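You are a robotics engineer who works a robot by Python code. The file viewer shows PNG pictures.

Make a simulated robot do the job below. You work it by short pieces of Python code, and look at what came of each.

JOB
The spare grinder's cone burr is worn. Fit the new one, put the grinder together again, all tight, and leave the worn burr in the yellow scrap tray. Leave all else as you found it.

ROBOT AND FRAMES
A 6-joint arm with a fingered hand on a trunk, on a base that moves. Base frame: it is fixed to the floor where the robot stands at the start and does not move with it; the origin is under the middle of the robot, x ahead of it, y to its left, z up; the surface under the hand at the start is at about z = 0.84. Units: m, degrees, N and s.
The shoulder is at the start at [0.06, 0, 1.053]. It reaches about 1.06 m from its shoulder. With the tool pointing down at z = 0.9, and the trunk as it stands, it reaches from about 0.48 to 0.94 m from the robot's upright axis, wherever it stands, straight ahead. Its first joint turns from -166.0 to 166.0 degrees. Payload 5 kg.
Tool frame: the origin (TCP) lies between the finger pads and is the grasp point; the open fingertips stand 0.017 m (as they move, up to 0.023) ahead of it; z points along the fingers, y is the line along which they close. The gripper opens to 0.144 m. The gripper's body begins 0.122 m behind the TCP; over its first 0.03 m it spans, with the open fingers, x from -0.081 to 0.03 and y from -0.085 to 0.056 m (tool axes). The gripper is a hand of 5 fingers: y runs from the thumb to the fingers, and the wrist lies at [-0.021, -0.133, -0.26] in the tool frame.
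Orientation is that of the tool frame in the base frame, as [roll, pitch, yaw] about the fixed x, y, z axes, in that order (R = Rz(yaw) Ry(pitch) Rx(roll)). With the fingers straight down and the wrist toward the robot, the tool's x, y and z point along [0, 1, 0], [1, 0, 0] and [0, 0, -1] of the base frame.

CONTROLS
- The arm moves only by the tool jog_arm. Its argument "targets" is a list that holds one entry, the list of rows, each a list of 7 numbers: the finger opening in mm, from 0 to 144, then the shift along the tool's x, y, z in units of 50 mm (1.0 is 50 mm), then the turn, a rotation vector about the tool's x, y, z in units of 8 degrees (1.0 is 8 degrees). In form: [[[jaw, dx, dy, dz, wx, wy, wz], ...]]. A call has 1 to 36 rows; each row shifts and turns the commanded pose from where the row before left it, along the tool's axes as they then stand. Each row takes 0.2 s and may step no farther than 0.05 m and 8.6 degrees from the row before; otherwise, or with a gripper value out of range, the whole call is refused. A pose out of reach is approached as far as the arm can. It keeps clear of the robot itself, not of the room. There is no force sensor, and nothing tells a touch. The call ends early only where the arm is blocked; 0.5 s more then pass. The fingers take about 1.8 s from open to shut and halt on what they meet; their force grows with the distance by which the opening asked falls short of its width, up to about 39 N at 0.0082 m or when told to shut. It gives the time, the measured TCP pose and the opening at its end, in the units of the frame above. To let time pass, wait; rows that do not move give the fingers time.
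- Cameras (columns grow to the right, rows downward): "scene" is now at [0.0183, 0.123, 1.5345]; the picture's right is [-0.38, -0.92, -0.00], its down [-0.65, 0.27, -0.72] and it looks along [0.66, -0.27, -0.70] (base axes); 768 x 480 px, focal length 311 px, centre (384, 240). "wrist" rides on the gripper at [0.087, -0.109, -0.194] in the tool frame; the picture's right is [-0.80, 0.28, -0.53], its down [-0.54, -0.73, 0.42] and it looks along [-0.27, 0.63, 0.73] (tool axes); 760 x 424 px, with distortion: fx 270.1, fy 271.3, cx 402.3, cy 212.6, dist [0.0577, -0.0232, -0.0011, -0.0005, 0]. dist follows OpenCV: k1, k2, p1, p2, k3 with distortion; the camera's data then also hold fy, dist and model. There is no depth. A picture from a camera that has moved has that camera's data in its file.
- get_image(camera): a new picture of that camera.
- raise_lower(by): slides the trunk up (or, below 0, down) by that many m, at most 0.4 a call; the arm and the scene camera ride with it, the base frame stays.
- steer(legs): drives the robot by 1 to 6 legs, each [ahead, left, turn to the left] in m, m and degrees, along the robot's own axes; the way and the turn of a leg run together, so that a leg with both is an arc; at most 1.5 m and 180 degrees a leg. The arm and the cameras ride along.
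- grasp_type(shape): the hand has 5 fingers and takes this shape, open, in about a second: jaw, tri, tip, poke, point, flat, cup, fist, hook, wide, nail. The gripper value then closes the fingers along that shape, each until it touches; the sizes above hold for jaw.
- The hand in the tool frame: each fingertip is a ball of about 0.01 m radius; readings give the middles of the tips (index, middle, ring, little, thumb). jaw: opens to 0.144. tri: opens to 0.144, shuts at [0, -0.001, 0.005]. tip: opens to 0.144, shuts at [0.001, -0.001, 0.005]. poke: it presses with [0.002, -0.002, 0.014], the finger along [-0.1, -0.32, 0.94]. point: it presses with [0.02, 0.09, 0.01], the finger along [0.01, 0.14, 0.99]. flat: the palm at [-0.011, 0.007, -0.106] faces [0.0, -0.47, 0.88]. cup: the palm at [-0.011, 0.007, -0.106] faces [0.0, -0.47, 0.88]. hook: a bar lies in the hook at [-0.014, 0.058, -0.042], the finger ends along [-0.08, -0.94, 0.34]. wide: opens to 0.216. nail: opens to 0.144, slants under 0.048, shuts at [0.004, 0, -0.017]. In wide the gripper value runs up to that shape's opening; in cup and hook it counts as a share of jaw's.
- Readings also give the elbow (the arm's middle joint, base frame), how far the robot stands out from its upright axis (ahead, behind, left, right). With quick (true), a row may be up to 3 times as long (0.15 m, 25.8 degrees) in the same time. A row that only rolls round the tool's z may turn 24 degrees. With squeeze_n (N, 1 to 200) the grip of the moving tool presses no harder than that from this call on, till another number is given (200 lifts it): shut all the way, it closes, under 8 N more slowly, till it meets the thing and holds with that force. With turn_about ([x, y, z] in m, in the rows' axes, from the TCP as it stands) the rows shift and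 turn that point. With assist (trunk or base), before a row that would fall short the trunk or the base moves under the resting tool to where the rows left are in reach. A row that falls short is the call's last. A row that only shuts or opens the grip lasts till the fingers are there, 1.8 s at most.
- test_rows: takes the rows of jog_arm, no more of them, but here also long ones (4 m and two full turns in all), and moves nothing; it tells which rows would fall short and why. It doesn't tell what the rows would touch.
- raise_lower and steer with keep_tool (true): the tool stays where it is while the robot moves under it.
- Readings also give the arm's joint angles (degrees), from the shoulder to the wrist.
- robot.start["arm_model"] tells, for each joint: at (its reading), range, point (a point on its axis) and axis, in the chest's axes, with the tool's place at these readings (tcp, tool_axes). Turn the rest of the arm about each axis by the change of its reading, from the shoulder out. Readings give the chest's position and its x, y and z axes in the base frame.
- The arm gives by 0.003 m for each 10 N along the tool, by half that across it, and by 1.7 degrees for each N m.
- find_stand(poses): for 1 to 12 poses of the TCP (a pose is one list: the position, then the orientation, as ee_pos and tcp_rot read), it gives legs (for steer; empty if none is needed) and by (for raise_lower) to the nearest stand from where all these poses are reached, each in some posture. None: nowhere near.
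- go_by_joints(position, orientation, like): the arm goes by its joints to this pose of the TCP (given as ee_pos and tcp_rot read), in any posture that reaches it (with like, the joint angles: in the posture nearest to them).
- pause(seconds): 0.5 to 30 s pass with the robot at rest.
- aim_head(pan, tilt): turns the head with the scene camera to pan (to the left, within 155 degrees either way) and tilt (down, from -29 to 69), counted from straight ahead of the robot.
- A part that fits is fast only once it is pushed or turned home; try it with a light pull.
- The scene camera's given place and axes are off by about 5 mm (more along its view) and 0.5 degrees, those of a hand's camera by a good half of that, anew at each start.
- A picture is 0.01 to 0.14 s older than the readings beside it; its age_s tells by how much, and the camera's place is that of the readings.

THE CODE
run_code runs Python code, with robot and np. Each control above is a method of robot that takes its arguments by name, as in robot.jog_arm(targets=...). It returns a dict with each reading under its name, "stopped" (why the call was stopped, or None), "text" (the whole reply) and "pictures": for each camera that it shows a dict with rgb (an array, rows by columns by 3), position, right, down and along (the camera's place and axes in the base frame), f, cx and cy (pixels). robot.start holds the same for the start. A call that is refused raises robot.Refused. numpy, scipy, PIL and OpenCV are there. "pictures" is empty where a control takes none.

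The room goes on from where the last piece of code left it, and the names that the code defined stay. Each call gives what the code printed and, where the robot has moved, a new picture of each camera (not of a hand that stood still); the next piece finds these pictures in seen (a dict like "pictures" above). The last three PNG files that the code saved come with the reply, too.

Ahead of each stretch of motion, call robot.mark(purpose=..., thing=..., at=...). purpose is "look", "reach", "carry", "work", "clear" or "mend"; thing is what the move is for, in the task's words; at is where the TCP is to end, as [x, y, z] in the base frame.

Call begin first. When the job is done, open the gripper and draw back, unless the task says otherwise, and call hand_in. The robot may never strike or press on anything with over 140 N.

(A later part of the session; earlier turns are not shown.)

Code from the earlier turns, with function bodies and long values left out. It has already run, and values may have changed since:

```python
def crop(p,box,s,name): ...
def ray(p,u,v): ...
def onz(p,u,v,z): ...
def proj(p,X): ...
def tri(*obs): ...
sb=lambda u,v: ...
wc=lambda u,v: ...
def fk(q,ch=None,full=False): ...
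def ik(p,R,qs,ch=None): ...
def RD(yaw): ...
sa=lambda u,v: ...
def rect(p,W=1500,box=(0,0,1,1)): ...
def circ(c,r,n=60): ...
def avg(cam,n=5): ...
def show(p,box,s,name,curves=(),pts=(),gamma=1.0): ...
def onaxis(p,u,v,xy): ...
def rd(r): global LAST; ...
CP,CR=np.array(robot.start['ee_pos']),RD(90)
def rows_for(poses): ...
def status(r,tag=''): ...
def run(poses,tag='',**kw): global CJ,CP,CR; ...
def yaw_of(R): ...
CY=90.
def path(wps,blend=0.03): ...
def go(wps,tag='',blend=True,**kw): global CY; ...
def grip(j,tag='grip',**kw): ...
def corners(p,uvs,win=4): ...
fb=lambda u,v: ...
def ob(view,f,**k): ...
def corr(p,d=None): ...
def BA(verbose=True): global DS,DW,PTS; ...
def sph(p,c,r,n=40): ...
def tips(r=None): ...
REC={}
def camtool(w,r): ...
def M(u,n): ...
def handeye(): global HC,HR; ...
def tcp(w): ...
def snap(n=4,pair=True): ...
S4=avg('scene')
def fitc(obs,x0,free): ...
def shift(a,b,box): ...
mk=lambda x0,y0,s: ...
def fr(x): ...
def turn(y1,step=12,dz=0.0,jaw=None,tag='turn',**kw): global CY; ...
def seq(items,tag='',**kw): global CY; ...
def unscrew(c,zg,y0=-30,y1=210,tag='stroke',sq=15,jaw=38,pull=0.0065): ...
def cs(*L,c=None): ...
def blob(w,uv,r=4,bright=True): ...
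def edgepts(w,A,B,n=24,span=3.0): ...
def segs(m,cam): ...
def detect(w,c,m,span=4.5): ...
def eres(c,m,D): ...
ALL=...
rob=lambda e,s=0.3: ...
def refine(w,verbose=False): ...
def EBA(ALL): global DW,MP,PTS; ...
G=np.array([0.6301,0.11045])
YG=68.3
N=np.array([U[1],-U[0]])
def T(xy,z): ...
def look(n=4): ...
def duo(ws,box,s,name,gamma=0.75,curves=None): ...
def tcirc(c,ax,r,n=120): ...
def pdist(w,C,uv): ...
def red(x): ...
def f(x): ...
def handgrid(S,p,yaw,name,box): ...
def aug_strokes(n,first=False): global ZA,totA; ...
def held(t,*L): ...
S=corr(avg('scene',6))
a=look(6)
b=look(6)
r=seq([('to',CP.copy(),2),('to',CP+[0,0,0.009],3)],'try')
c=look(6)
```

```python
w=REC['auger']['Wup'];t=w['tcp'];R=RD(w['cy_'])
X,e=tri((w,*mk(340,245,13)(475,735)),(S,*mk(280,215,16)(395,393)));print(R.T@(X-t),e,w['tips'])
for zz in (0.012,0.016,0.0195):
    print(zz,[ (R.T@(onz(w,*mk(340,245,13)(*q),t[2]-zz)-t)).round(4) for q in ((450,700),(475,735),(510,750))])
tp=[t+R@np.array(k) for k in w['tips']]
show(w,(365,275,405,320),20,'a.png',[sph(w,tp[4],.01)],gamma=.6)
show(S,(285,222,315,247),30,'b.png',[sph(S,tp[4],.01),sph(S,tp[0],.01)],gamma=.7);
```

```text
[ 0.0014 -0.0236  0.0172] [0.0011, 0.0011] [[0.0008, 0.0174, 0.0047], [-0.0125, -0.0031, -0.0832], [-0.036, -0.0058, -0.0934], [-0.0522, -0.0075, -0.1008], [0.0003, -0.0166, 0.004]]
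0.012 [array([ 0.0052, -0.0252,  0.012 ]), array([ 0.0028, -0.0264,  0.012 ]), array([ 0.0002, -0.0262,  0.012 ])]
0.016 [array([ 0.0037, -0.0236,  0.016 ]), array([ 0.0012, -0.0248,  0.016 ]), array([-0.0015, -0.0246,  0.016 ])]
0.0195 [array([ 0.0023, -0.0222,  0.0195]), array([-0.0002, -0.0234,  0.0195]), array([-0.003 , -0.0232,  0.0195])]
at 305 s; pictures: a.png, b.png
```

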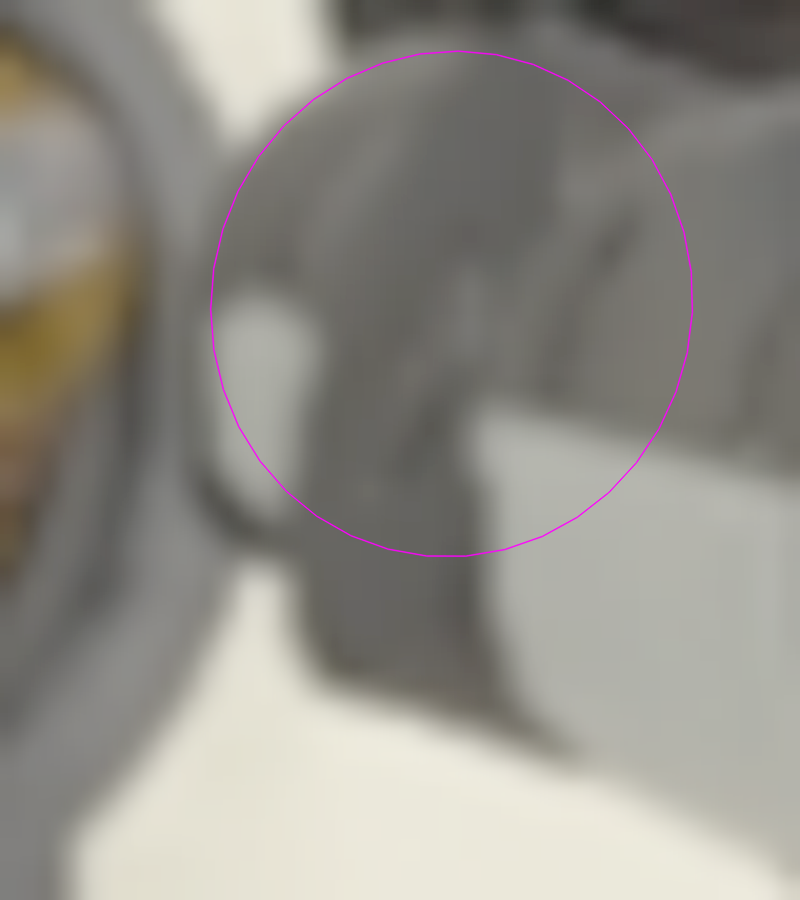

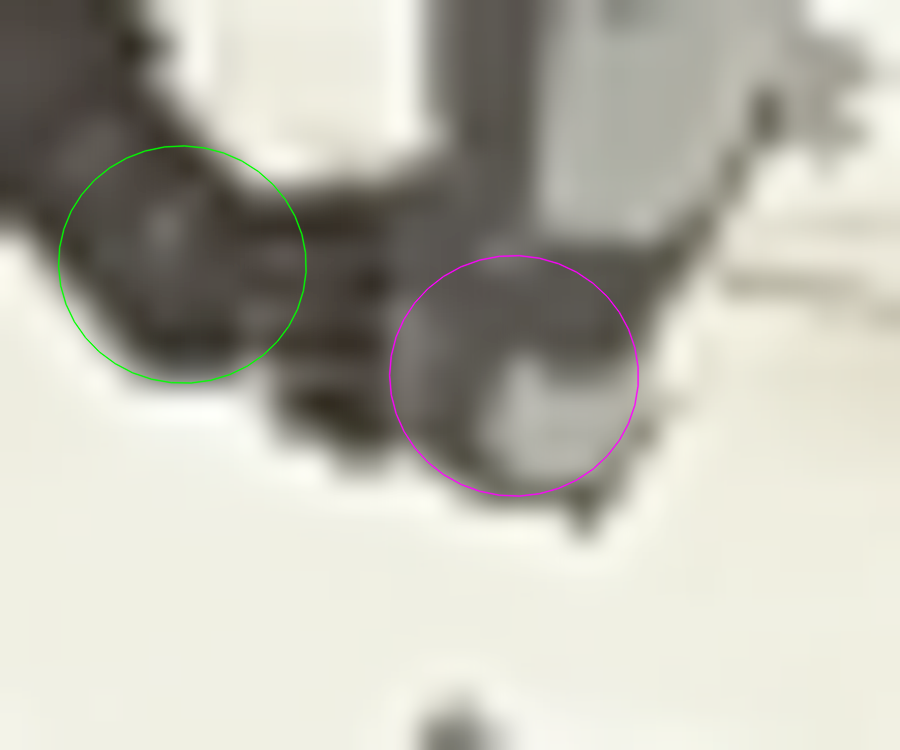

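```python
robot.mark(purpose='mend',thing='worn cone burr, pinch slid off its cone',at=[*G,0.93])
r=robot.grasp_type(shape='nail');rd(r);CJ=144.;print(r['fingertips'],r['grip_width'],r['ee_pos'])
r=seq([('jaw',38)],'nail');print(r['fingertips']);a=look(6);S=corr(avg('scene',6))
t=a['tcp'];tp=[t+RD(CY)@np.array(k) for k in r['fingertips']]
gn=show(a,(350,215,450,340),8,'a.png',[sph(a,tp[i],.01) for i in (0,4)],gamma=.6)
gs=show(S,(275,215,330,280),15,'b.png',[sph(S,tp[i],.01) for i in (0,4)],gamma=.7)
```

```text
[[-0.0003, 0.0768, 0.0047], [-0.0122, -0.0048, -0.0678], [-0.0358, -0.0094, -0.0815], [-0.0513, -0.0117, -0.0898], [-0.0005, -0.0818, 0.0031]] 0.1396 [0.6296, 0.1089, 0.9488]
nail t 308.6 pos [0.6297 0.1089 0.9489] err mm [ 0.5 -2.  -0.5] rot err [-0.13 -0.06  0.  ] yaw 68.3 grip 0.0395 
[[0.0024, 0.0289, -0.0157], [-0.0123, -0.0057, -0.0669], [-0.0361, -0.0101, -0.0782], [-0.0508, -0.0122, -0.0877], [0.0028, -0.0306, -0.0182]]
  refine n 147 med px 0.1 d [0.5 0.2 0.1] [-0.13  0.07 -0.04] tcp [0.6301 0.11   0.9501] err [ 0.9 -0.8  0.7]
at 309 s; pictures: scene, wrist, a.png, b.png
```

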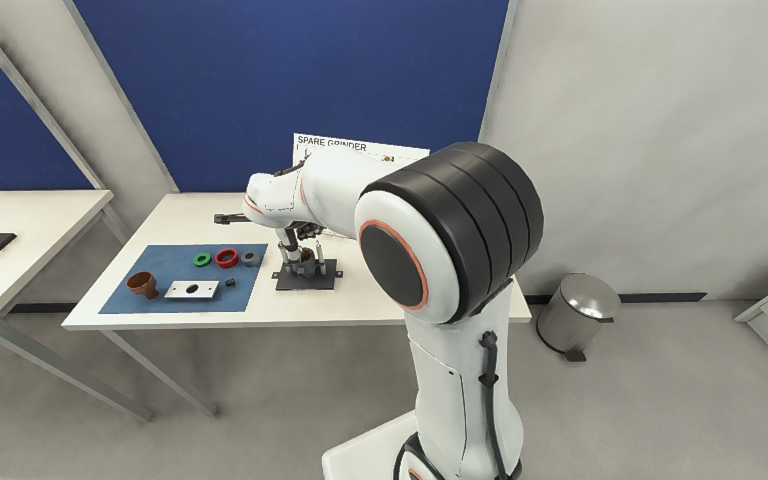

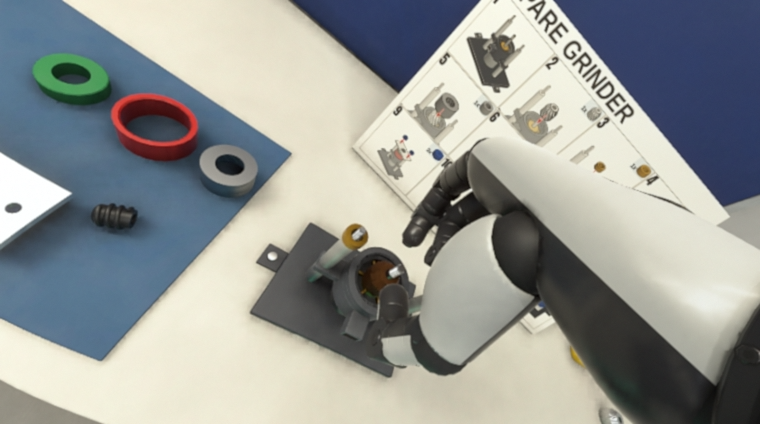

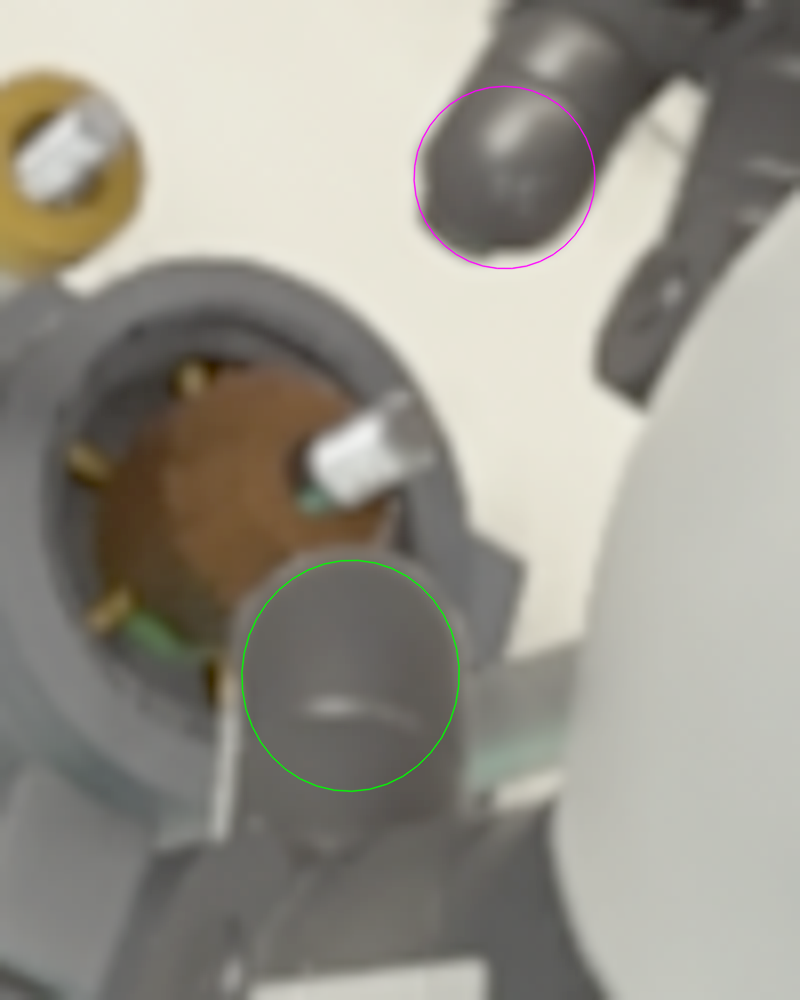

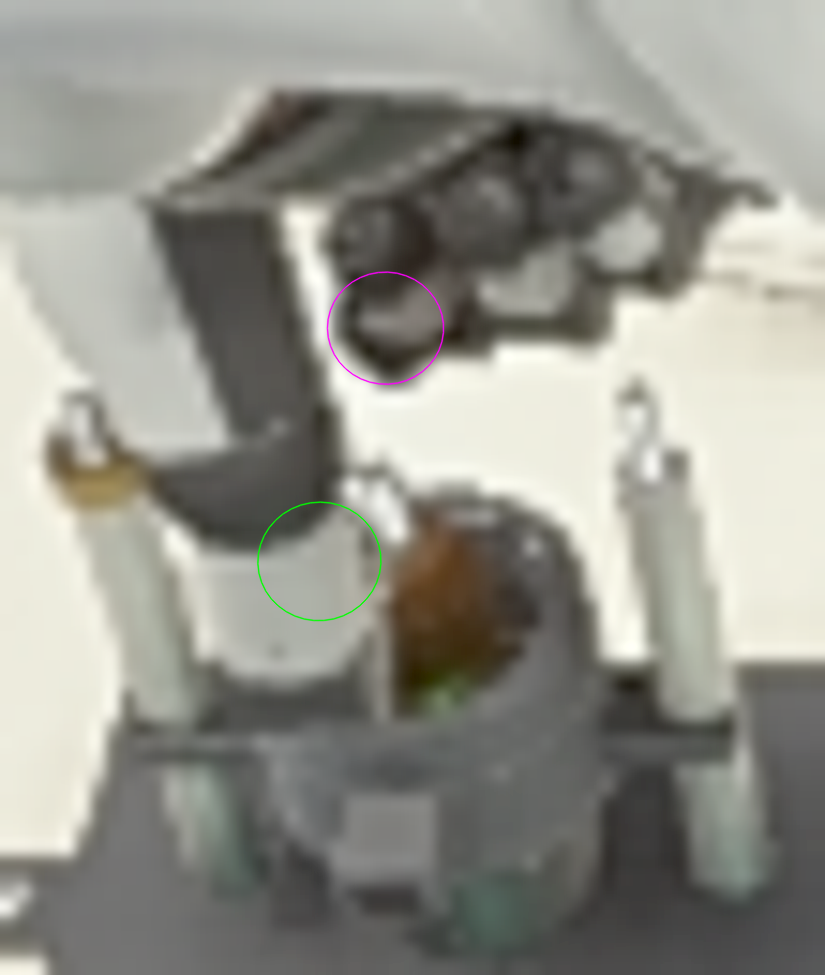

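```python
YB=YG+40
def TN(xy,z,yaw,off=(0.0026,-0.0008)): return T(np.array(xy[:2])-(RD(yaw)@[off[0],off[1],0])[:2],z)
go([(TN(G,0.932,YB),YB,38,0.006),(TN(G,0.9175,YB),YB,38,0.004)],'down');a=look(6);S=corr(avg('scene',6));print(LAST['fingertips'])
t=a['tcp'];tp=[t+RD(CY)@np.array(k) for k in LAST['fingertips']]
gn=show(a,(360,205,460,340),7,'a.png',[sph(a,tp[i],.01) for i in (0,4)]+cs((.931,.015)),gamma=.6)
gs=show(S,(275,220,335,285),15,'b.png',gamma=.7)
```

```text
down t 310.8 pos [0.6316 0.1066 0.9178] err mm [ 0.8 -2.   0.9] rot err [ 0.03  0.22 -0.2 ] yaw 108.1 grip 0.0392 
  refine n 135 med px 0.1 d [-0.3 -0.2 -0.5] [ 0.02 -0.18  0.04] tcp [0.6309 0.1085 0.9179] err [ 0.1 -0.2  1. ]
[[0.0024, 0.0289, -0.0157], [-0.0123, -0.0057, -0.0669], [-0.0361, -0.0101, -0.0782], [-0.0508, -0.0122, -0.0877], [0.0021, -0.0299, -0.0175]]
at 311 s; pictures: scene, wrist, a.png, b.png
```

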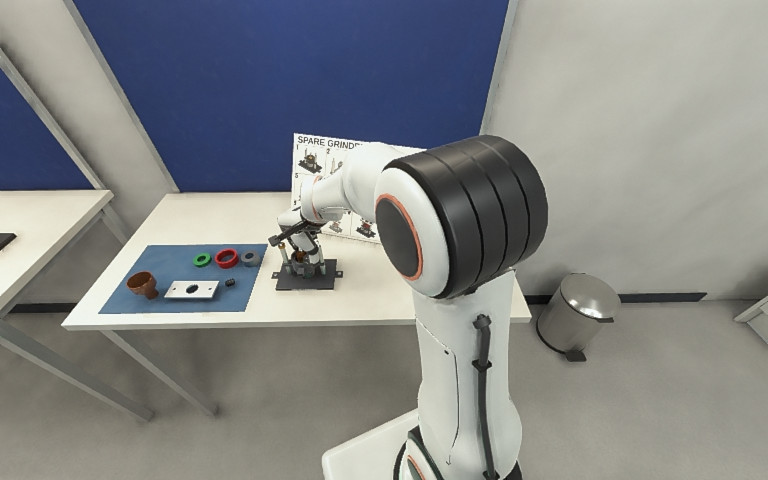

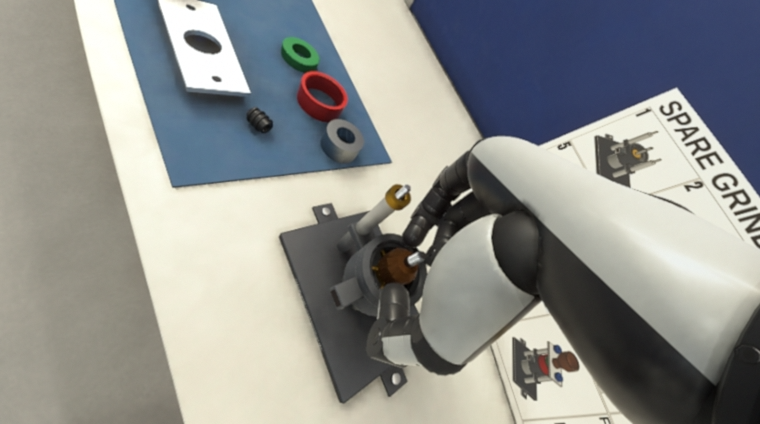

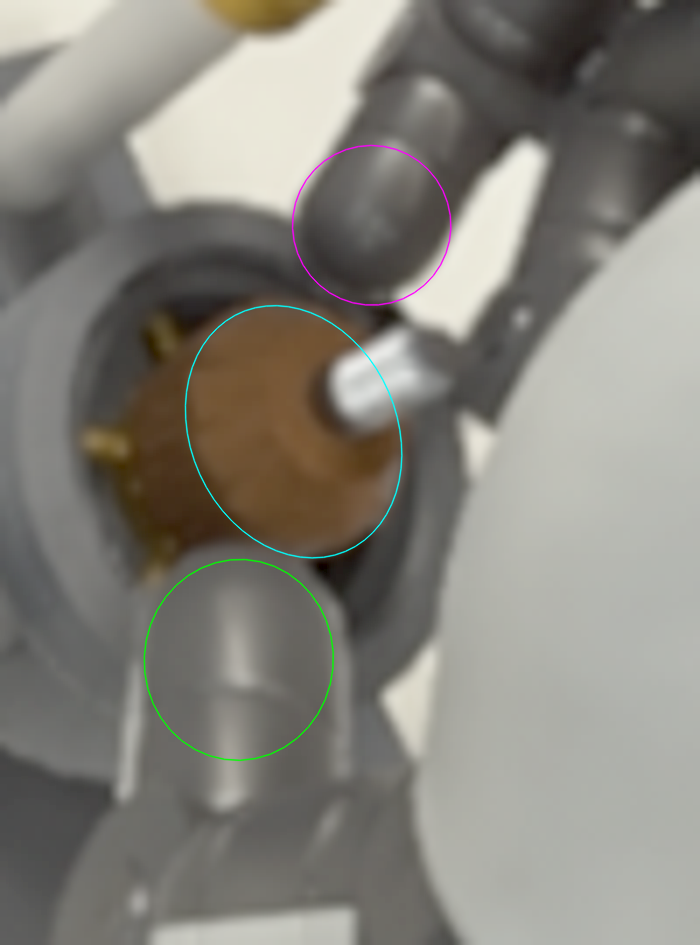

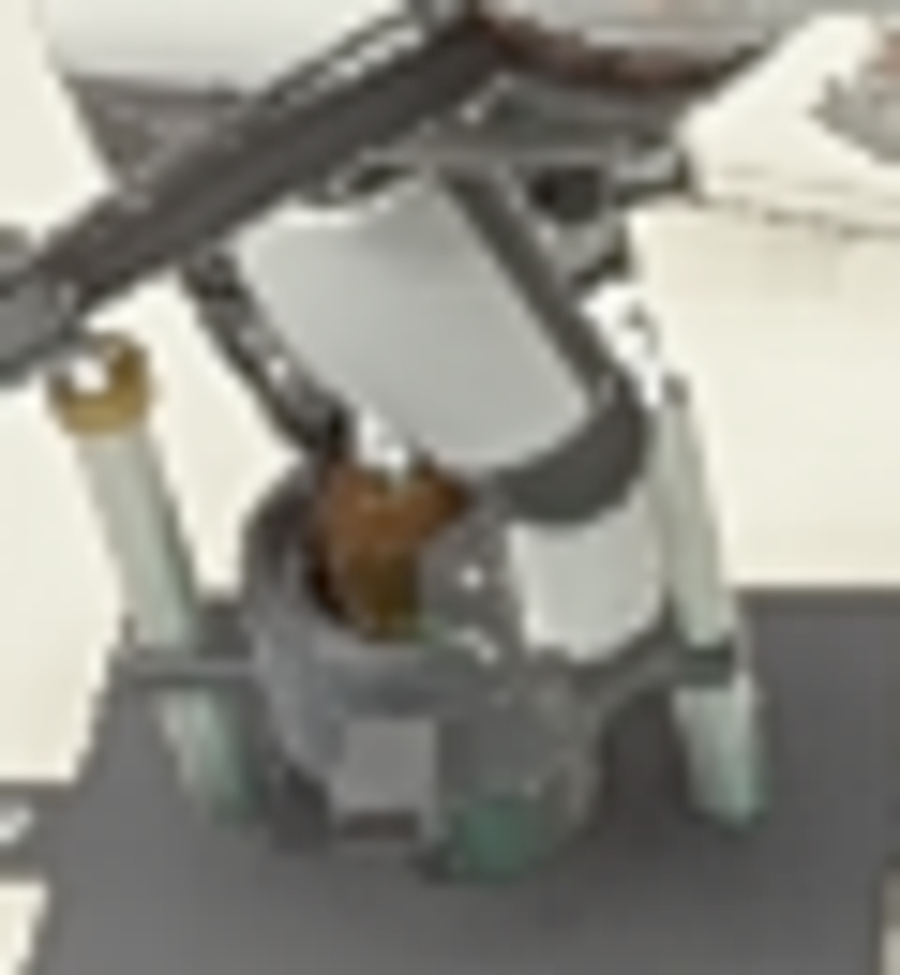

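```python
go([(TN(G,0.9142,YB),YB,38,0.002)],'down',blend=False);a=look(6);print(LAST['fingertips'])
t=a['tcp'];tp=[t+RD(CY)@np.array(k) for k in LAST['fingertips']];print(tp[0],tp[4])
```

```text
down t 311.7 pos [0.6322 0.1057 0.9168] err mm [ 1.4 -2.9  3.2] rot err [ 0.03 -0.09 -0.2 ] yaw 108.1 grip 0.0385 
  refine n 135 med px 0.1 d [ 0.2 -0.9 -0.6] [ 0.01 -0.05 -0.03] tcp [0.6315 0.1078 0.9168] err [ 0.7 -0.8  3.2]
[[0.003, 0.0294, -0.0169], [-0.0123, -0.0057, -0.0669], [-0.0361, -0.0101, -0.0782], [-0.0508, -0.0122, -0.0877], [0.0021, -0.0299, -0.0175]]
[0.6584 0.1199 0.9337] [0.6024 0.1004 0.9343]
at 312 s; pictures: scene, wrist
```

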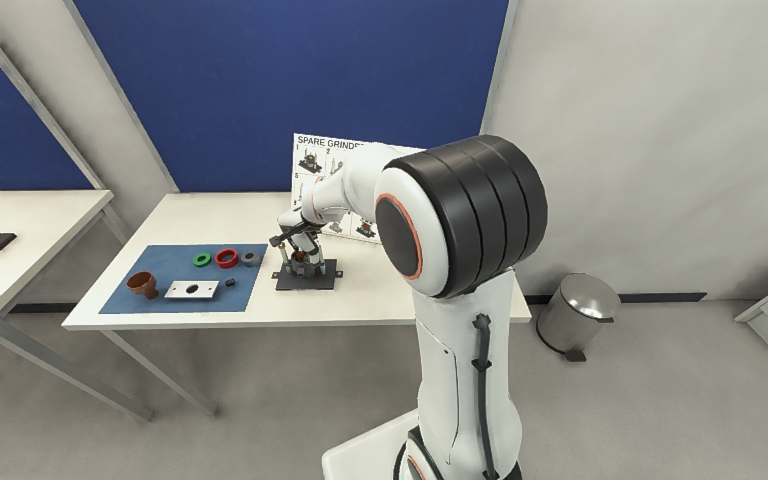

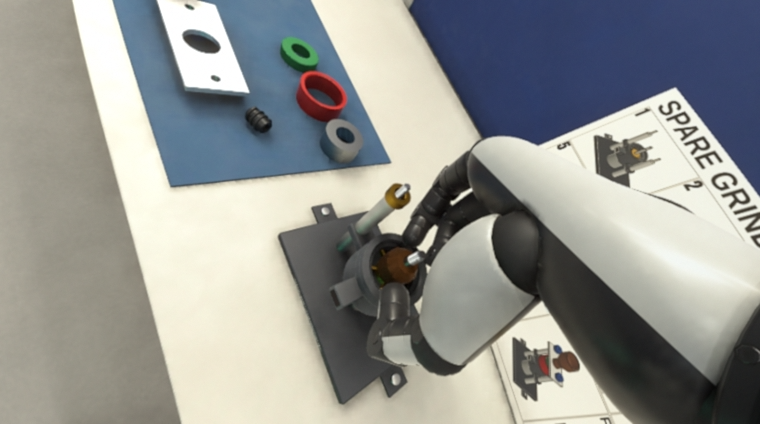

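```python
r=seq([('to',TN(G,0.9156,YB)),('jaw',0),('to',TN(G,0.9150,YB),3)],'grip',squeeze_n=14);print(r['fingertips']);b=look(6)
t=b['tcp'];tp=[t+RD(CY)@np.array(k) for k in LAST['fingertips']];print(tp[0],tp[4])
REC['worn']=dict(cp=CP.copy(),W=b,Wopen=a)
duo([a,b],(365,225,440,320),8,'a.png',gamma=.6,curves=[cs((.931,.015))]*3)
```

```text
grip t 313.9 pos [0.6322 0.1057 0.9166] err mm [ 1.4 -2.9  2.2] rot err [ 0.   0.  -0.2] yaw 108.1 grip 0.023 
[[0.0043, 0.0202, -0.0162], [-0.0117, -0.004, -0.0826], [-0.0352, -0.0088, -0.0921], [-0.0517, -0.0077, -0.1003], [0.0035, -0.0237, -0.0183]]
  refine n 135 med px 0.11 d [-0.  -0.5 -0.4] [ 0.02 -0.09 -0.04] tcp [0.6314 0.1078 0.9167] err [ 0.7 -0.9  2.3]
[0.6493 0.1182 0.9329] [0.6078 0.1036 0.935 ]
at 314 s; pictures: scene, wrist, a.png
```

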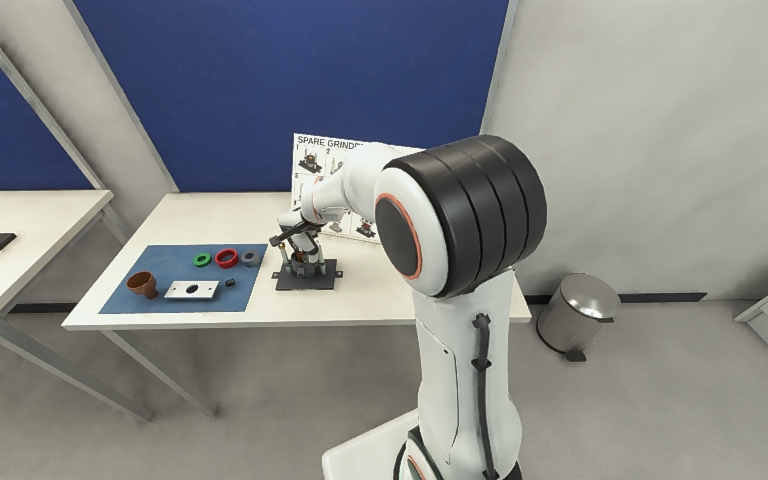

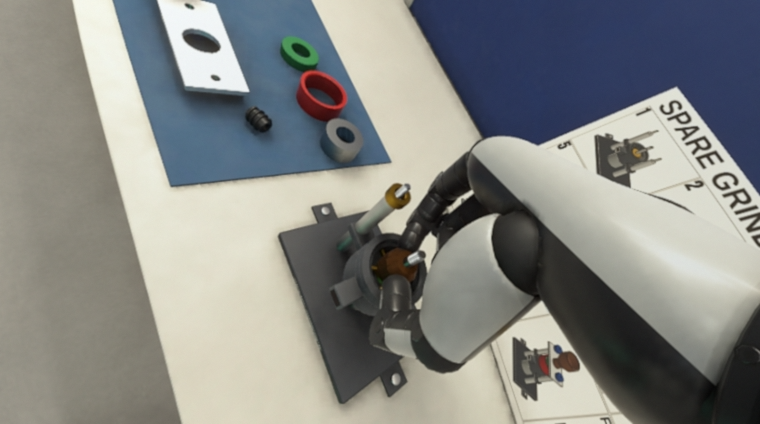

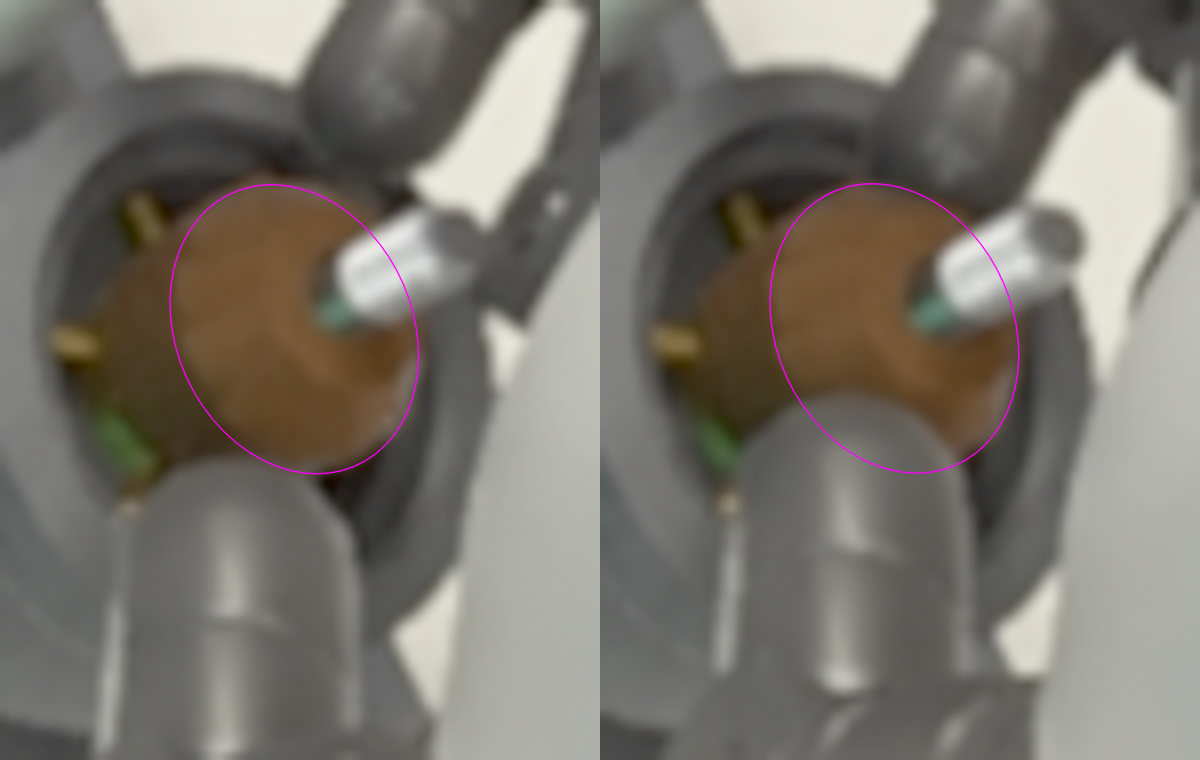

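```python
robot.mark(purpose='carry',thing='worn cone burr',at=[0.595,-0.40,0.87])
r=seq([('to',TN(G,0.9235,YB),4)],'try');print(r['fingertips']);c=look(6)
duo([b,c],(365,225,440,320),8,'a.png',gamma=.6,curves=[cs((.931,.015))]*3)
```

```text
try t 315.1 pos [0.6322 0.1059 0.9216] err mm [ 1.4 -2.7 -1.3] rot err [-0.09  0.28 -0.2 ] yaw 108.1 grip 0.0218 
[[0.0043, 0.0202, -0.0162], [-0.0119, -0.003, -0.0824], [-0.0366, -0.007, -0.0921], [-0.0517, -0.0077, -0.1003], [0.0025, -0.0231, -0.0193]]
  refine n 136 med px 0.1 d [-0.3 -0.8 -0.9] [-0.02 -0.09  0.07] tcp [0.6312 0.1076 0.9231] err [ 0.4 -1.   0.2]
at 315 s; pictures: scene, wrist, a.png
```

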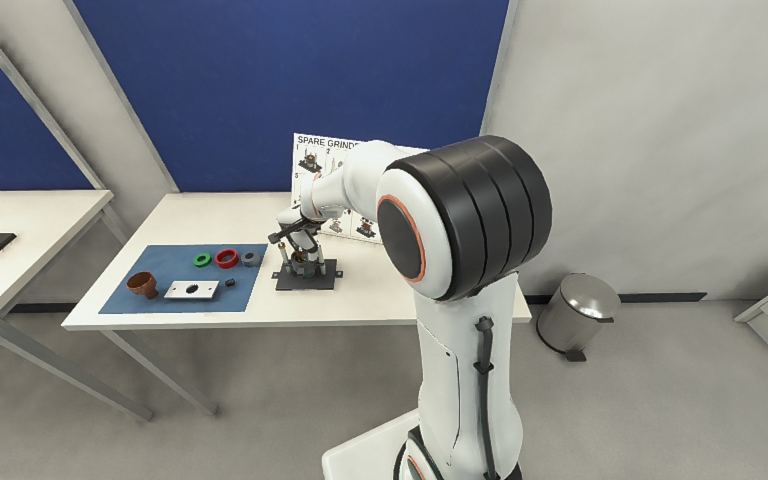

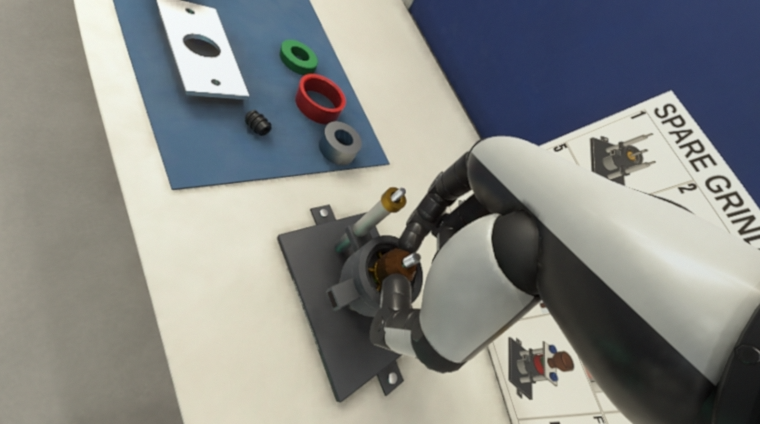

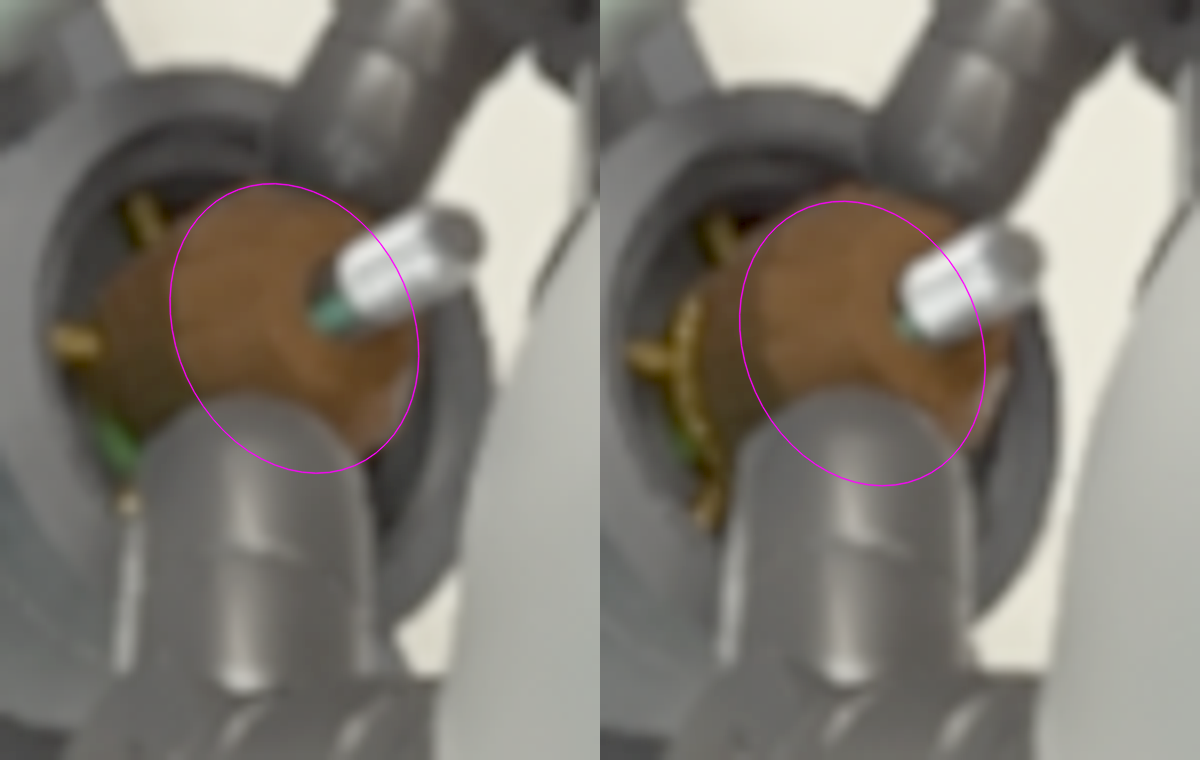

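```python
r=seq([('to',TN(G,0.950,YB),6)],'lift');print(r['fingertips']);d=look(6)
duo([b,c,d],(365,225,440,320),6,'a.png',gamma=.6)
```

```text
lift t 316.6 pos [0.6313 0.1068 0.9484] err mm [ 0.5 -1.8 -1. ] rot err [-0.06  0.19 -0.2 ] yaw 108.1 grip 0.022 
[[0.0043, 0.0209, -0.017], [-0.0119, -0.003, -0.0824], [-0.0353, -0.0059, -0.0937], [-0.0517, -0.0077, -0.1003], [0.0029, -0.0239, -0.0184]]
  refine n 143 med px 0.09 d [ 0.1 -0.3 -1.4] [ 0.05 -0.06 -0.03] tcp [0.6316 0.1076 0.9493] err [ 0.8 -1.  -0.1]
at 317 s; pictures: scene, wrist, a.png
```

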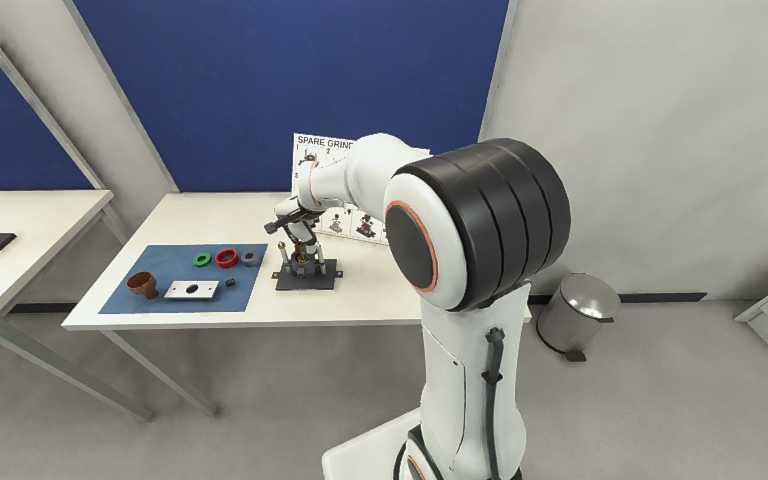

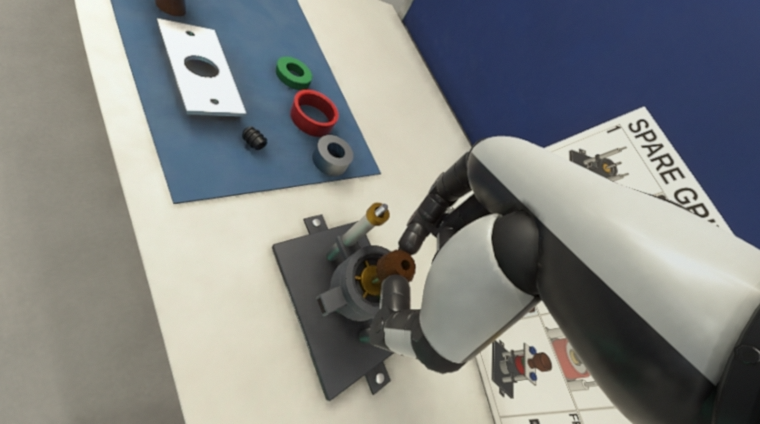

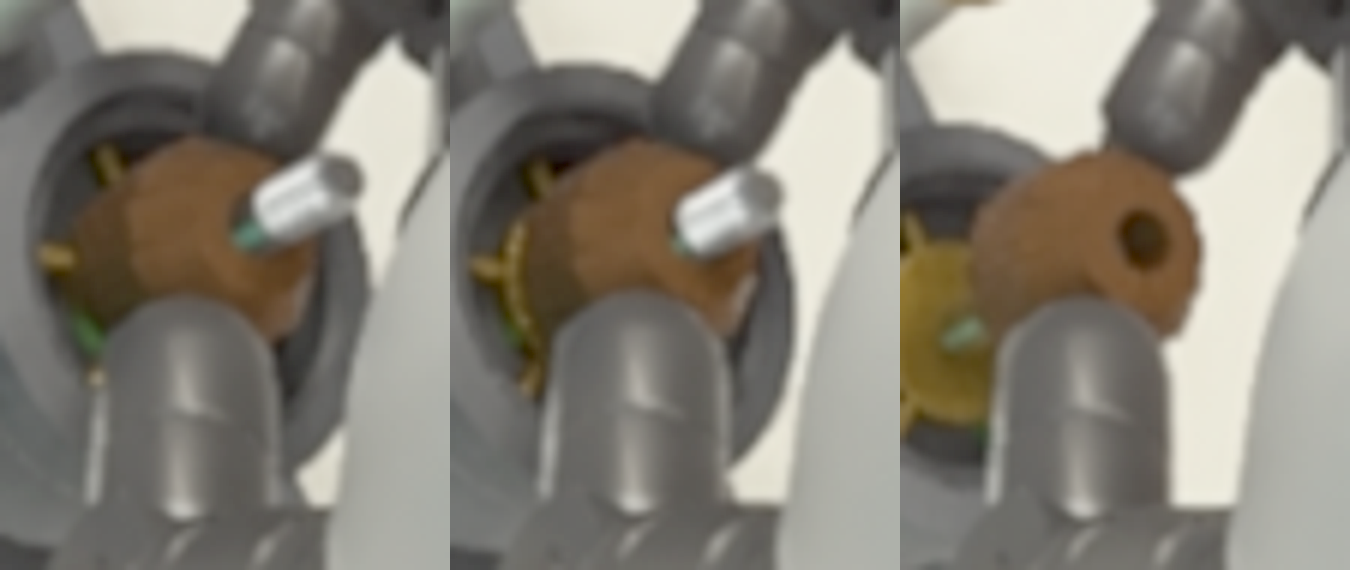

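```python
print(proj(b,np.r_[G,.941]),blob(d,(405,264.5),5,False))
h=blob(d,(405,264.5),5,False);X=onaxis(d,*h,G);print(X,X[2]-d['tcp'][2],.941-b['tcp'][2])
t=d['tcp'];dz=X[2]-.941
show(d,(365,238,425,300),14,'a.png',cs((.941+dz,.010),(.931+dz,.015),(.916+dz,.015),(.941+dz,.0045)),gamma=.6)
S4c=corr(S4);W0c=refine(ALL['W0'])
gt=show(S4c,(436,215,496,275),14,'b.png');gw=show(W0c,(335,212,430,315),9,'c.png')
```

```text
[408.4925 261.4268] [405.0458 264.569 ]
[0.6298 0.1095 0.9682] 0.018843785221117515 0.024335572777195225
at 317 s; pictures: a.png, b.png, c.png
```

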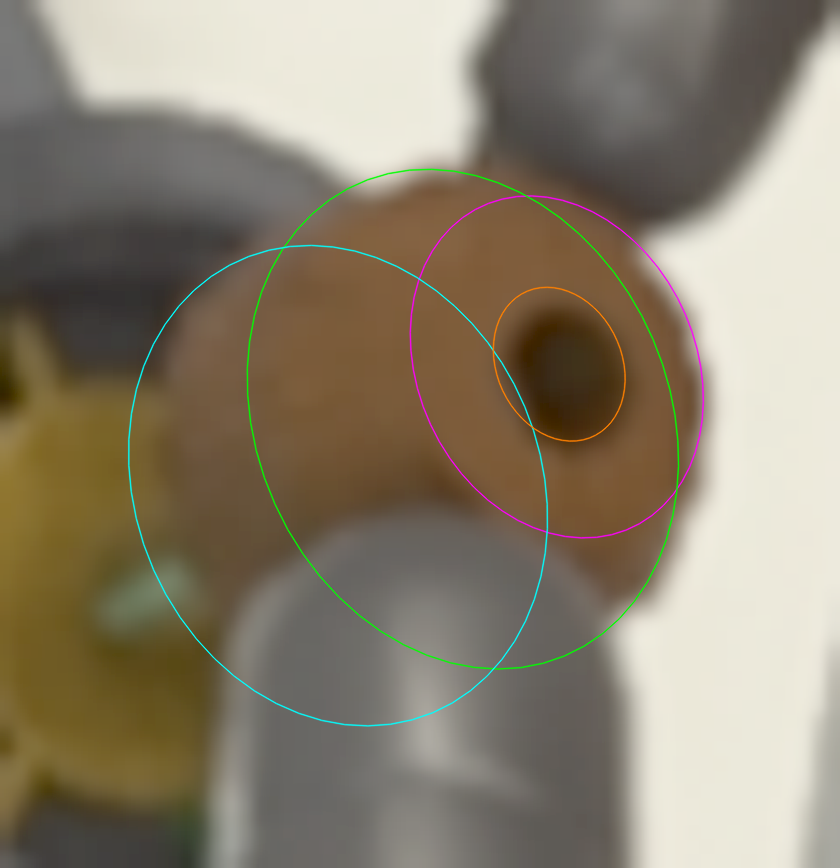

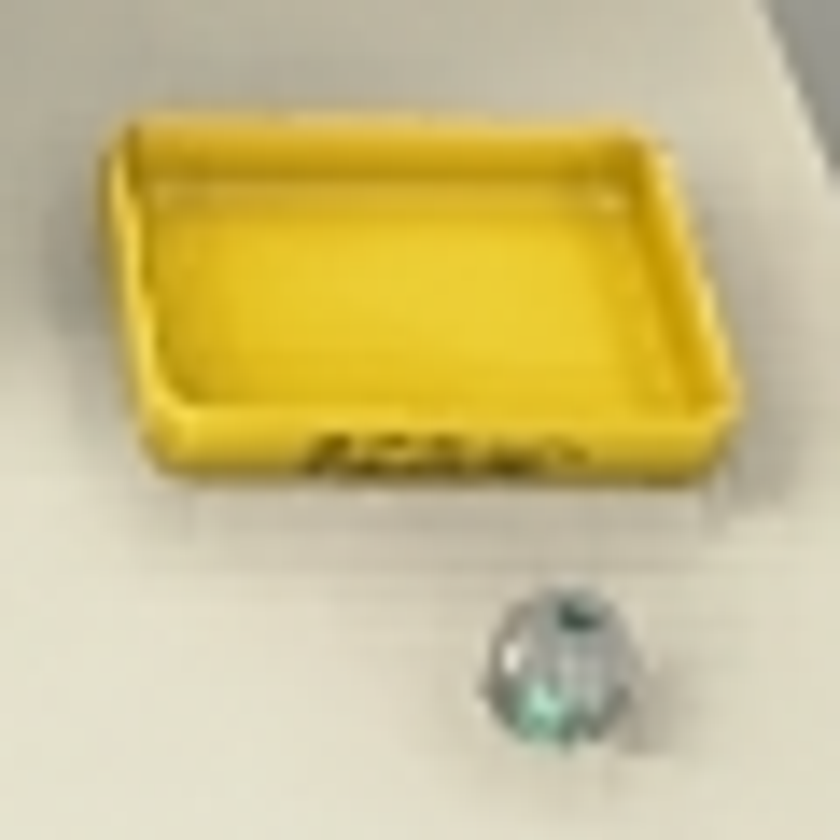

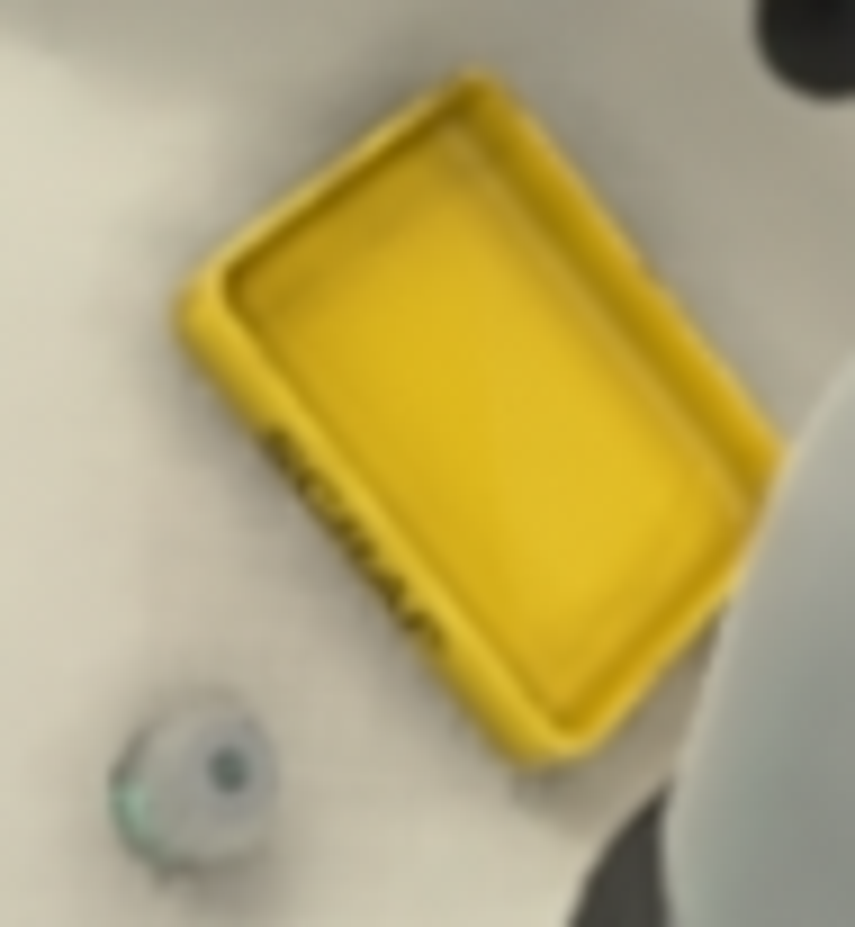

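```python
cs_=[tri((S4c,*gt(*p1)),(W0c,*gw(*p2))) for p1,p2 in (((122,125),(478,78)),((165,412),(213,275)),((738,405),(572,745)))];print(cs_)
TRAY=(cs_[0][0]+cs_[2][0])/2;print('tray',TRAY,np.linalg.norm(cs_[0][0]-cs_[1][0]),np.linalg.norm(cs_[2][0]-cs_[1][0]))
print('new burr',tri((S4c,*gt(577,614)),(W0c,*gw(227,767))),PTS['burr'])
go([(TN(G,0.998,YB),YB,0,0.01)],'lift',blend=False);e=look(8);t=e['tcp'];print(LAST['fingertips']);REC['worn']['Wup']=e
o=t[:2]+(RD(YB)@[0.0026,-0.0008,0])[:2]
show(e,(335,238,425,315),11,'a.png',[circ([*o,t[2]+z],r) for z,r in((.0188,.010),(.0088,.015),(-.005,.015),(.0188,.004))]+cs((.959,.004),(.917,.015)),gamma=.6);
```

```text
[(array([ 0.6449, -0.3493,  0.8673]), [0.0009, 0.0009]), (array([ 0.5686, -0.3156,  0.8575]), [0.0003, 0.0003]), (array([ 0.5113, -0.4229,  0.8709]), [0.0003, 0.0003])]
tray [ 0.5781 -0.3861  0.8691] 0.08404782293240919 0.12234998473531308
new burr (array([ 0.4746, -0.3566,  0.8688]), [0.0001, 0.0001]) [ 0.4759 -0.3583  0.8645]
lift t 318.0 pos [0.6302 0.1079 0.9992] err mm [-0.6 -0.7  1.8] rot err [-0.13  0.06 -0.1 ] yaw 108.2 grip 0.022 
  refine n 158 med px 0.14 d [ 0.2 -0.1  0.5] [-0.02 -0.02  0.06] tcp [0.631  0.1088 0.9997] err [0.2 0.1 2.3]
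[[0.0043, 0.0209, -0.017], [-0.0119, -0.003, -0.0824], [-0.0353, -0.0059, -0.0937], [-0.0517, -0.0077, -0.1003], [0.0029, -0.0239, -0.0184]]
at 318 s; pictures: scene, wrist, a.png
```

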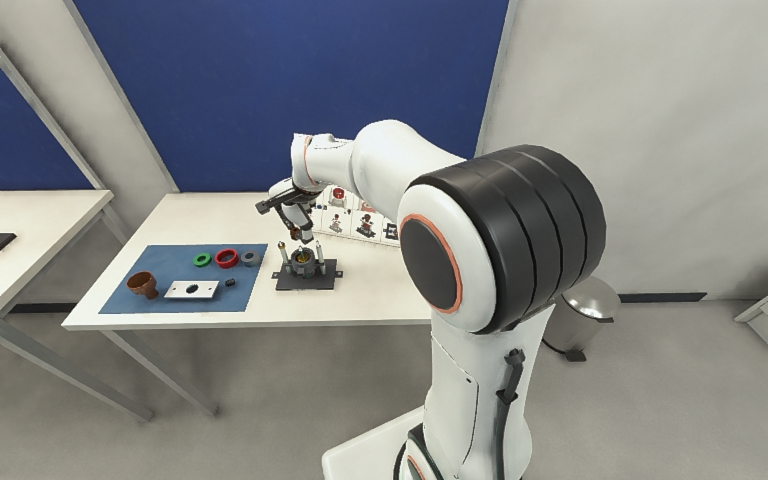

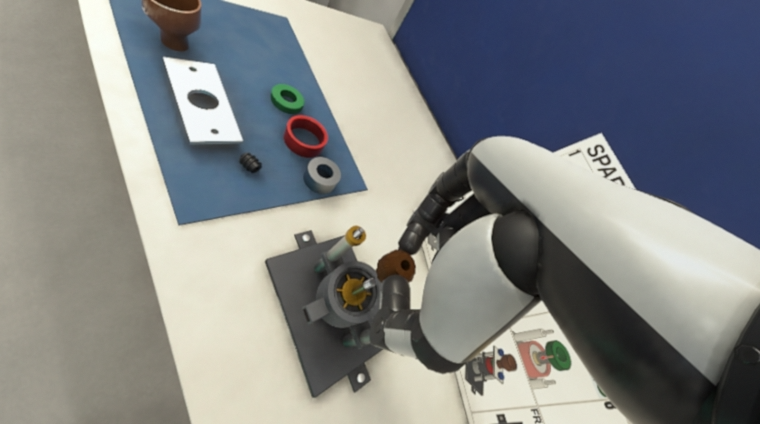

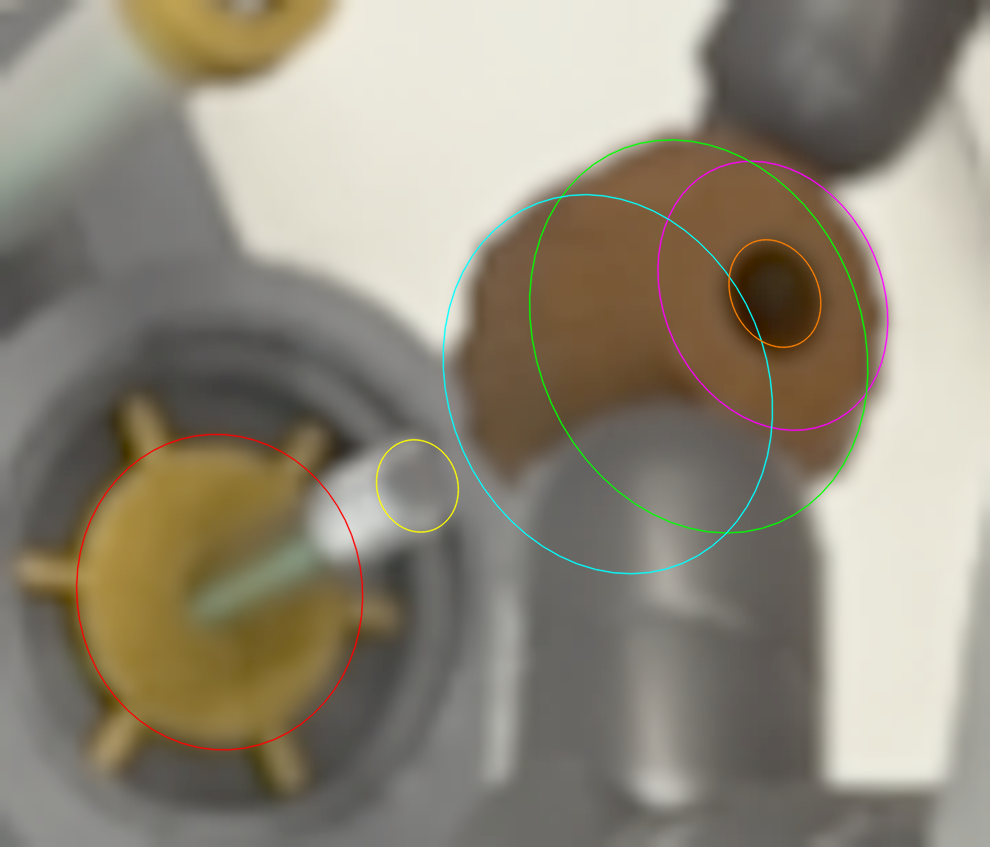

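```python
print(CP,CY,CJ,TRAY)
s=corr(avg('scene',4))
show(s,(0,0,768,480),2,'s.png')
print(s['position'],s['along'])
```

```text
[0.6308 0.1086 0.9974] 108.3 0 [ 0.5781 -0.3861  0.8691]
[0.0184 0.1278 1.5409] [ 0.6577 -0.2771 -0.7004]
at 318 s; pictures: s.png
```

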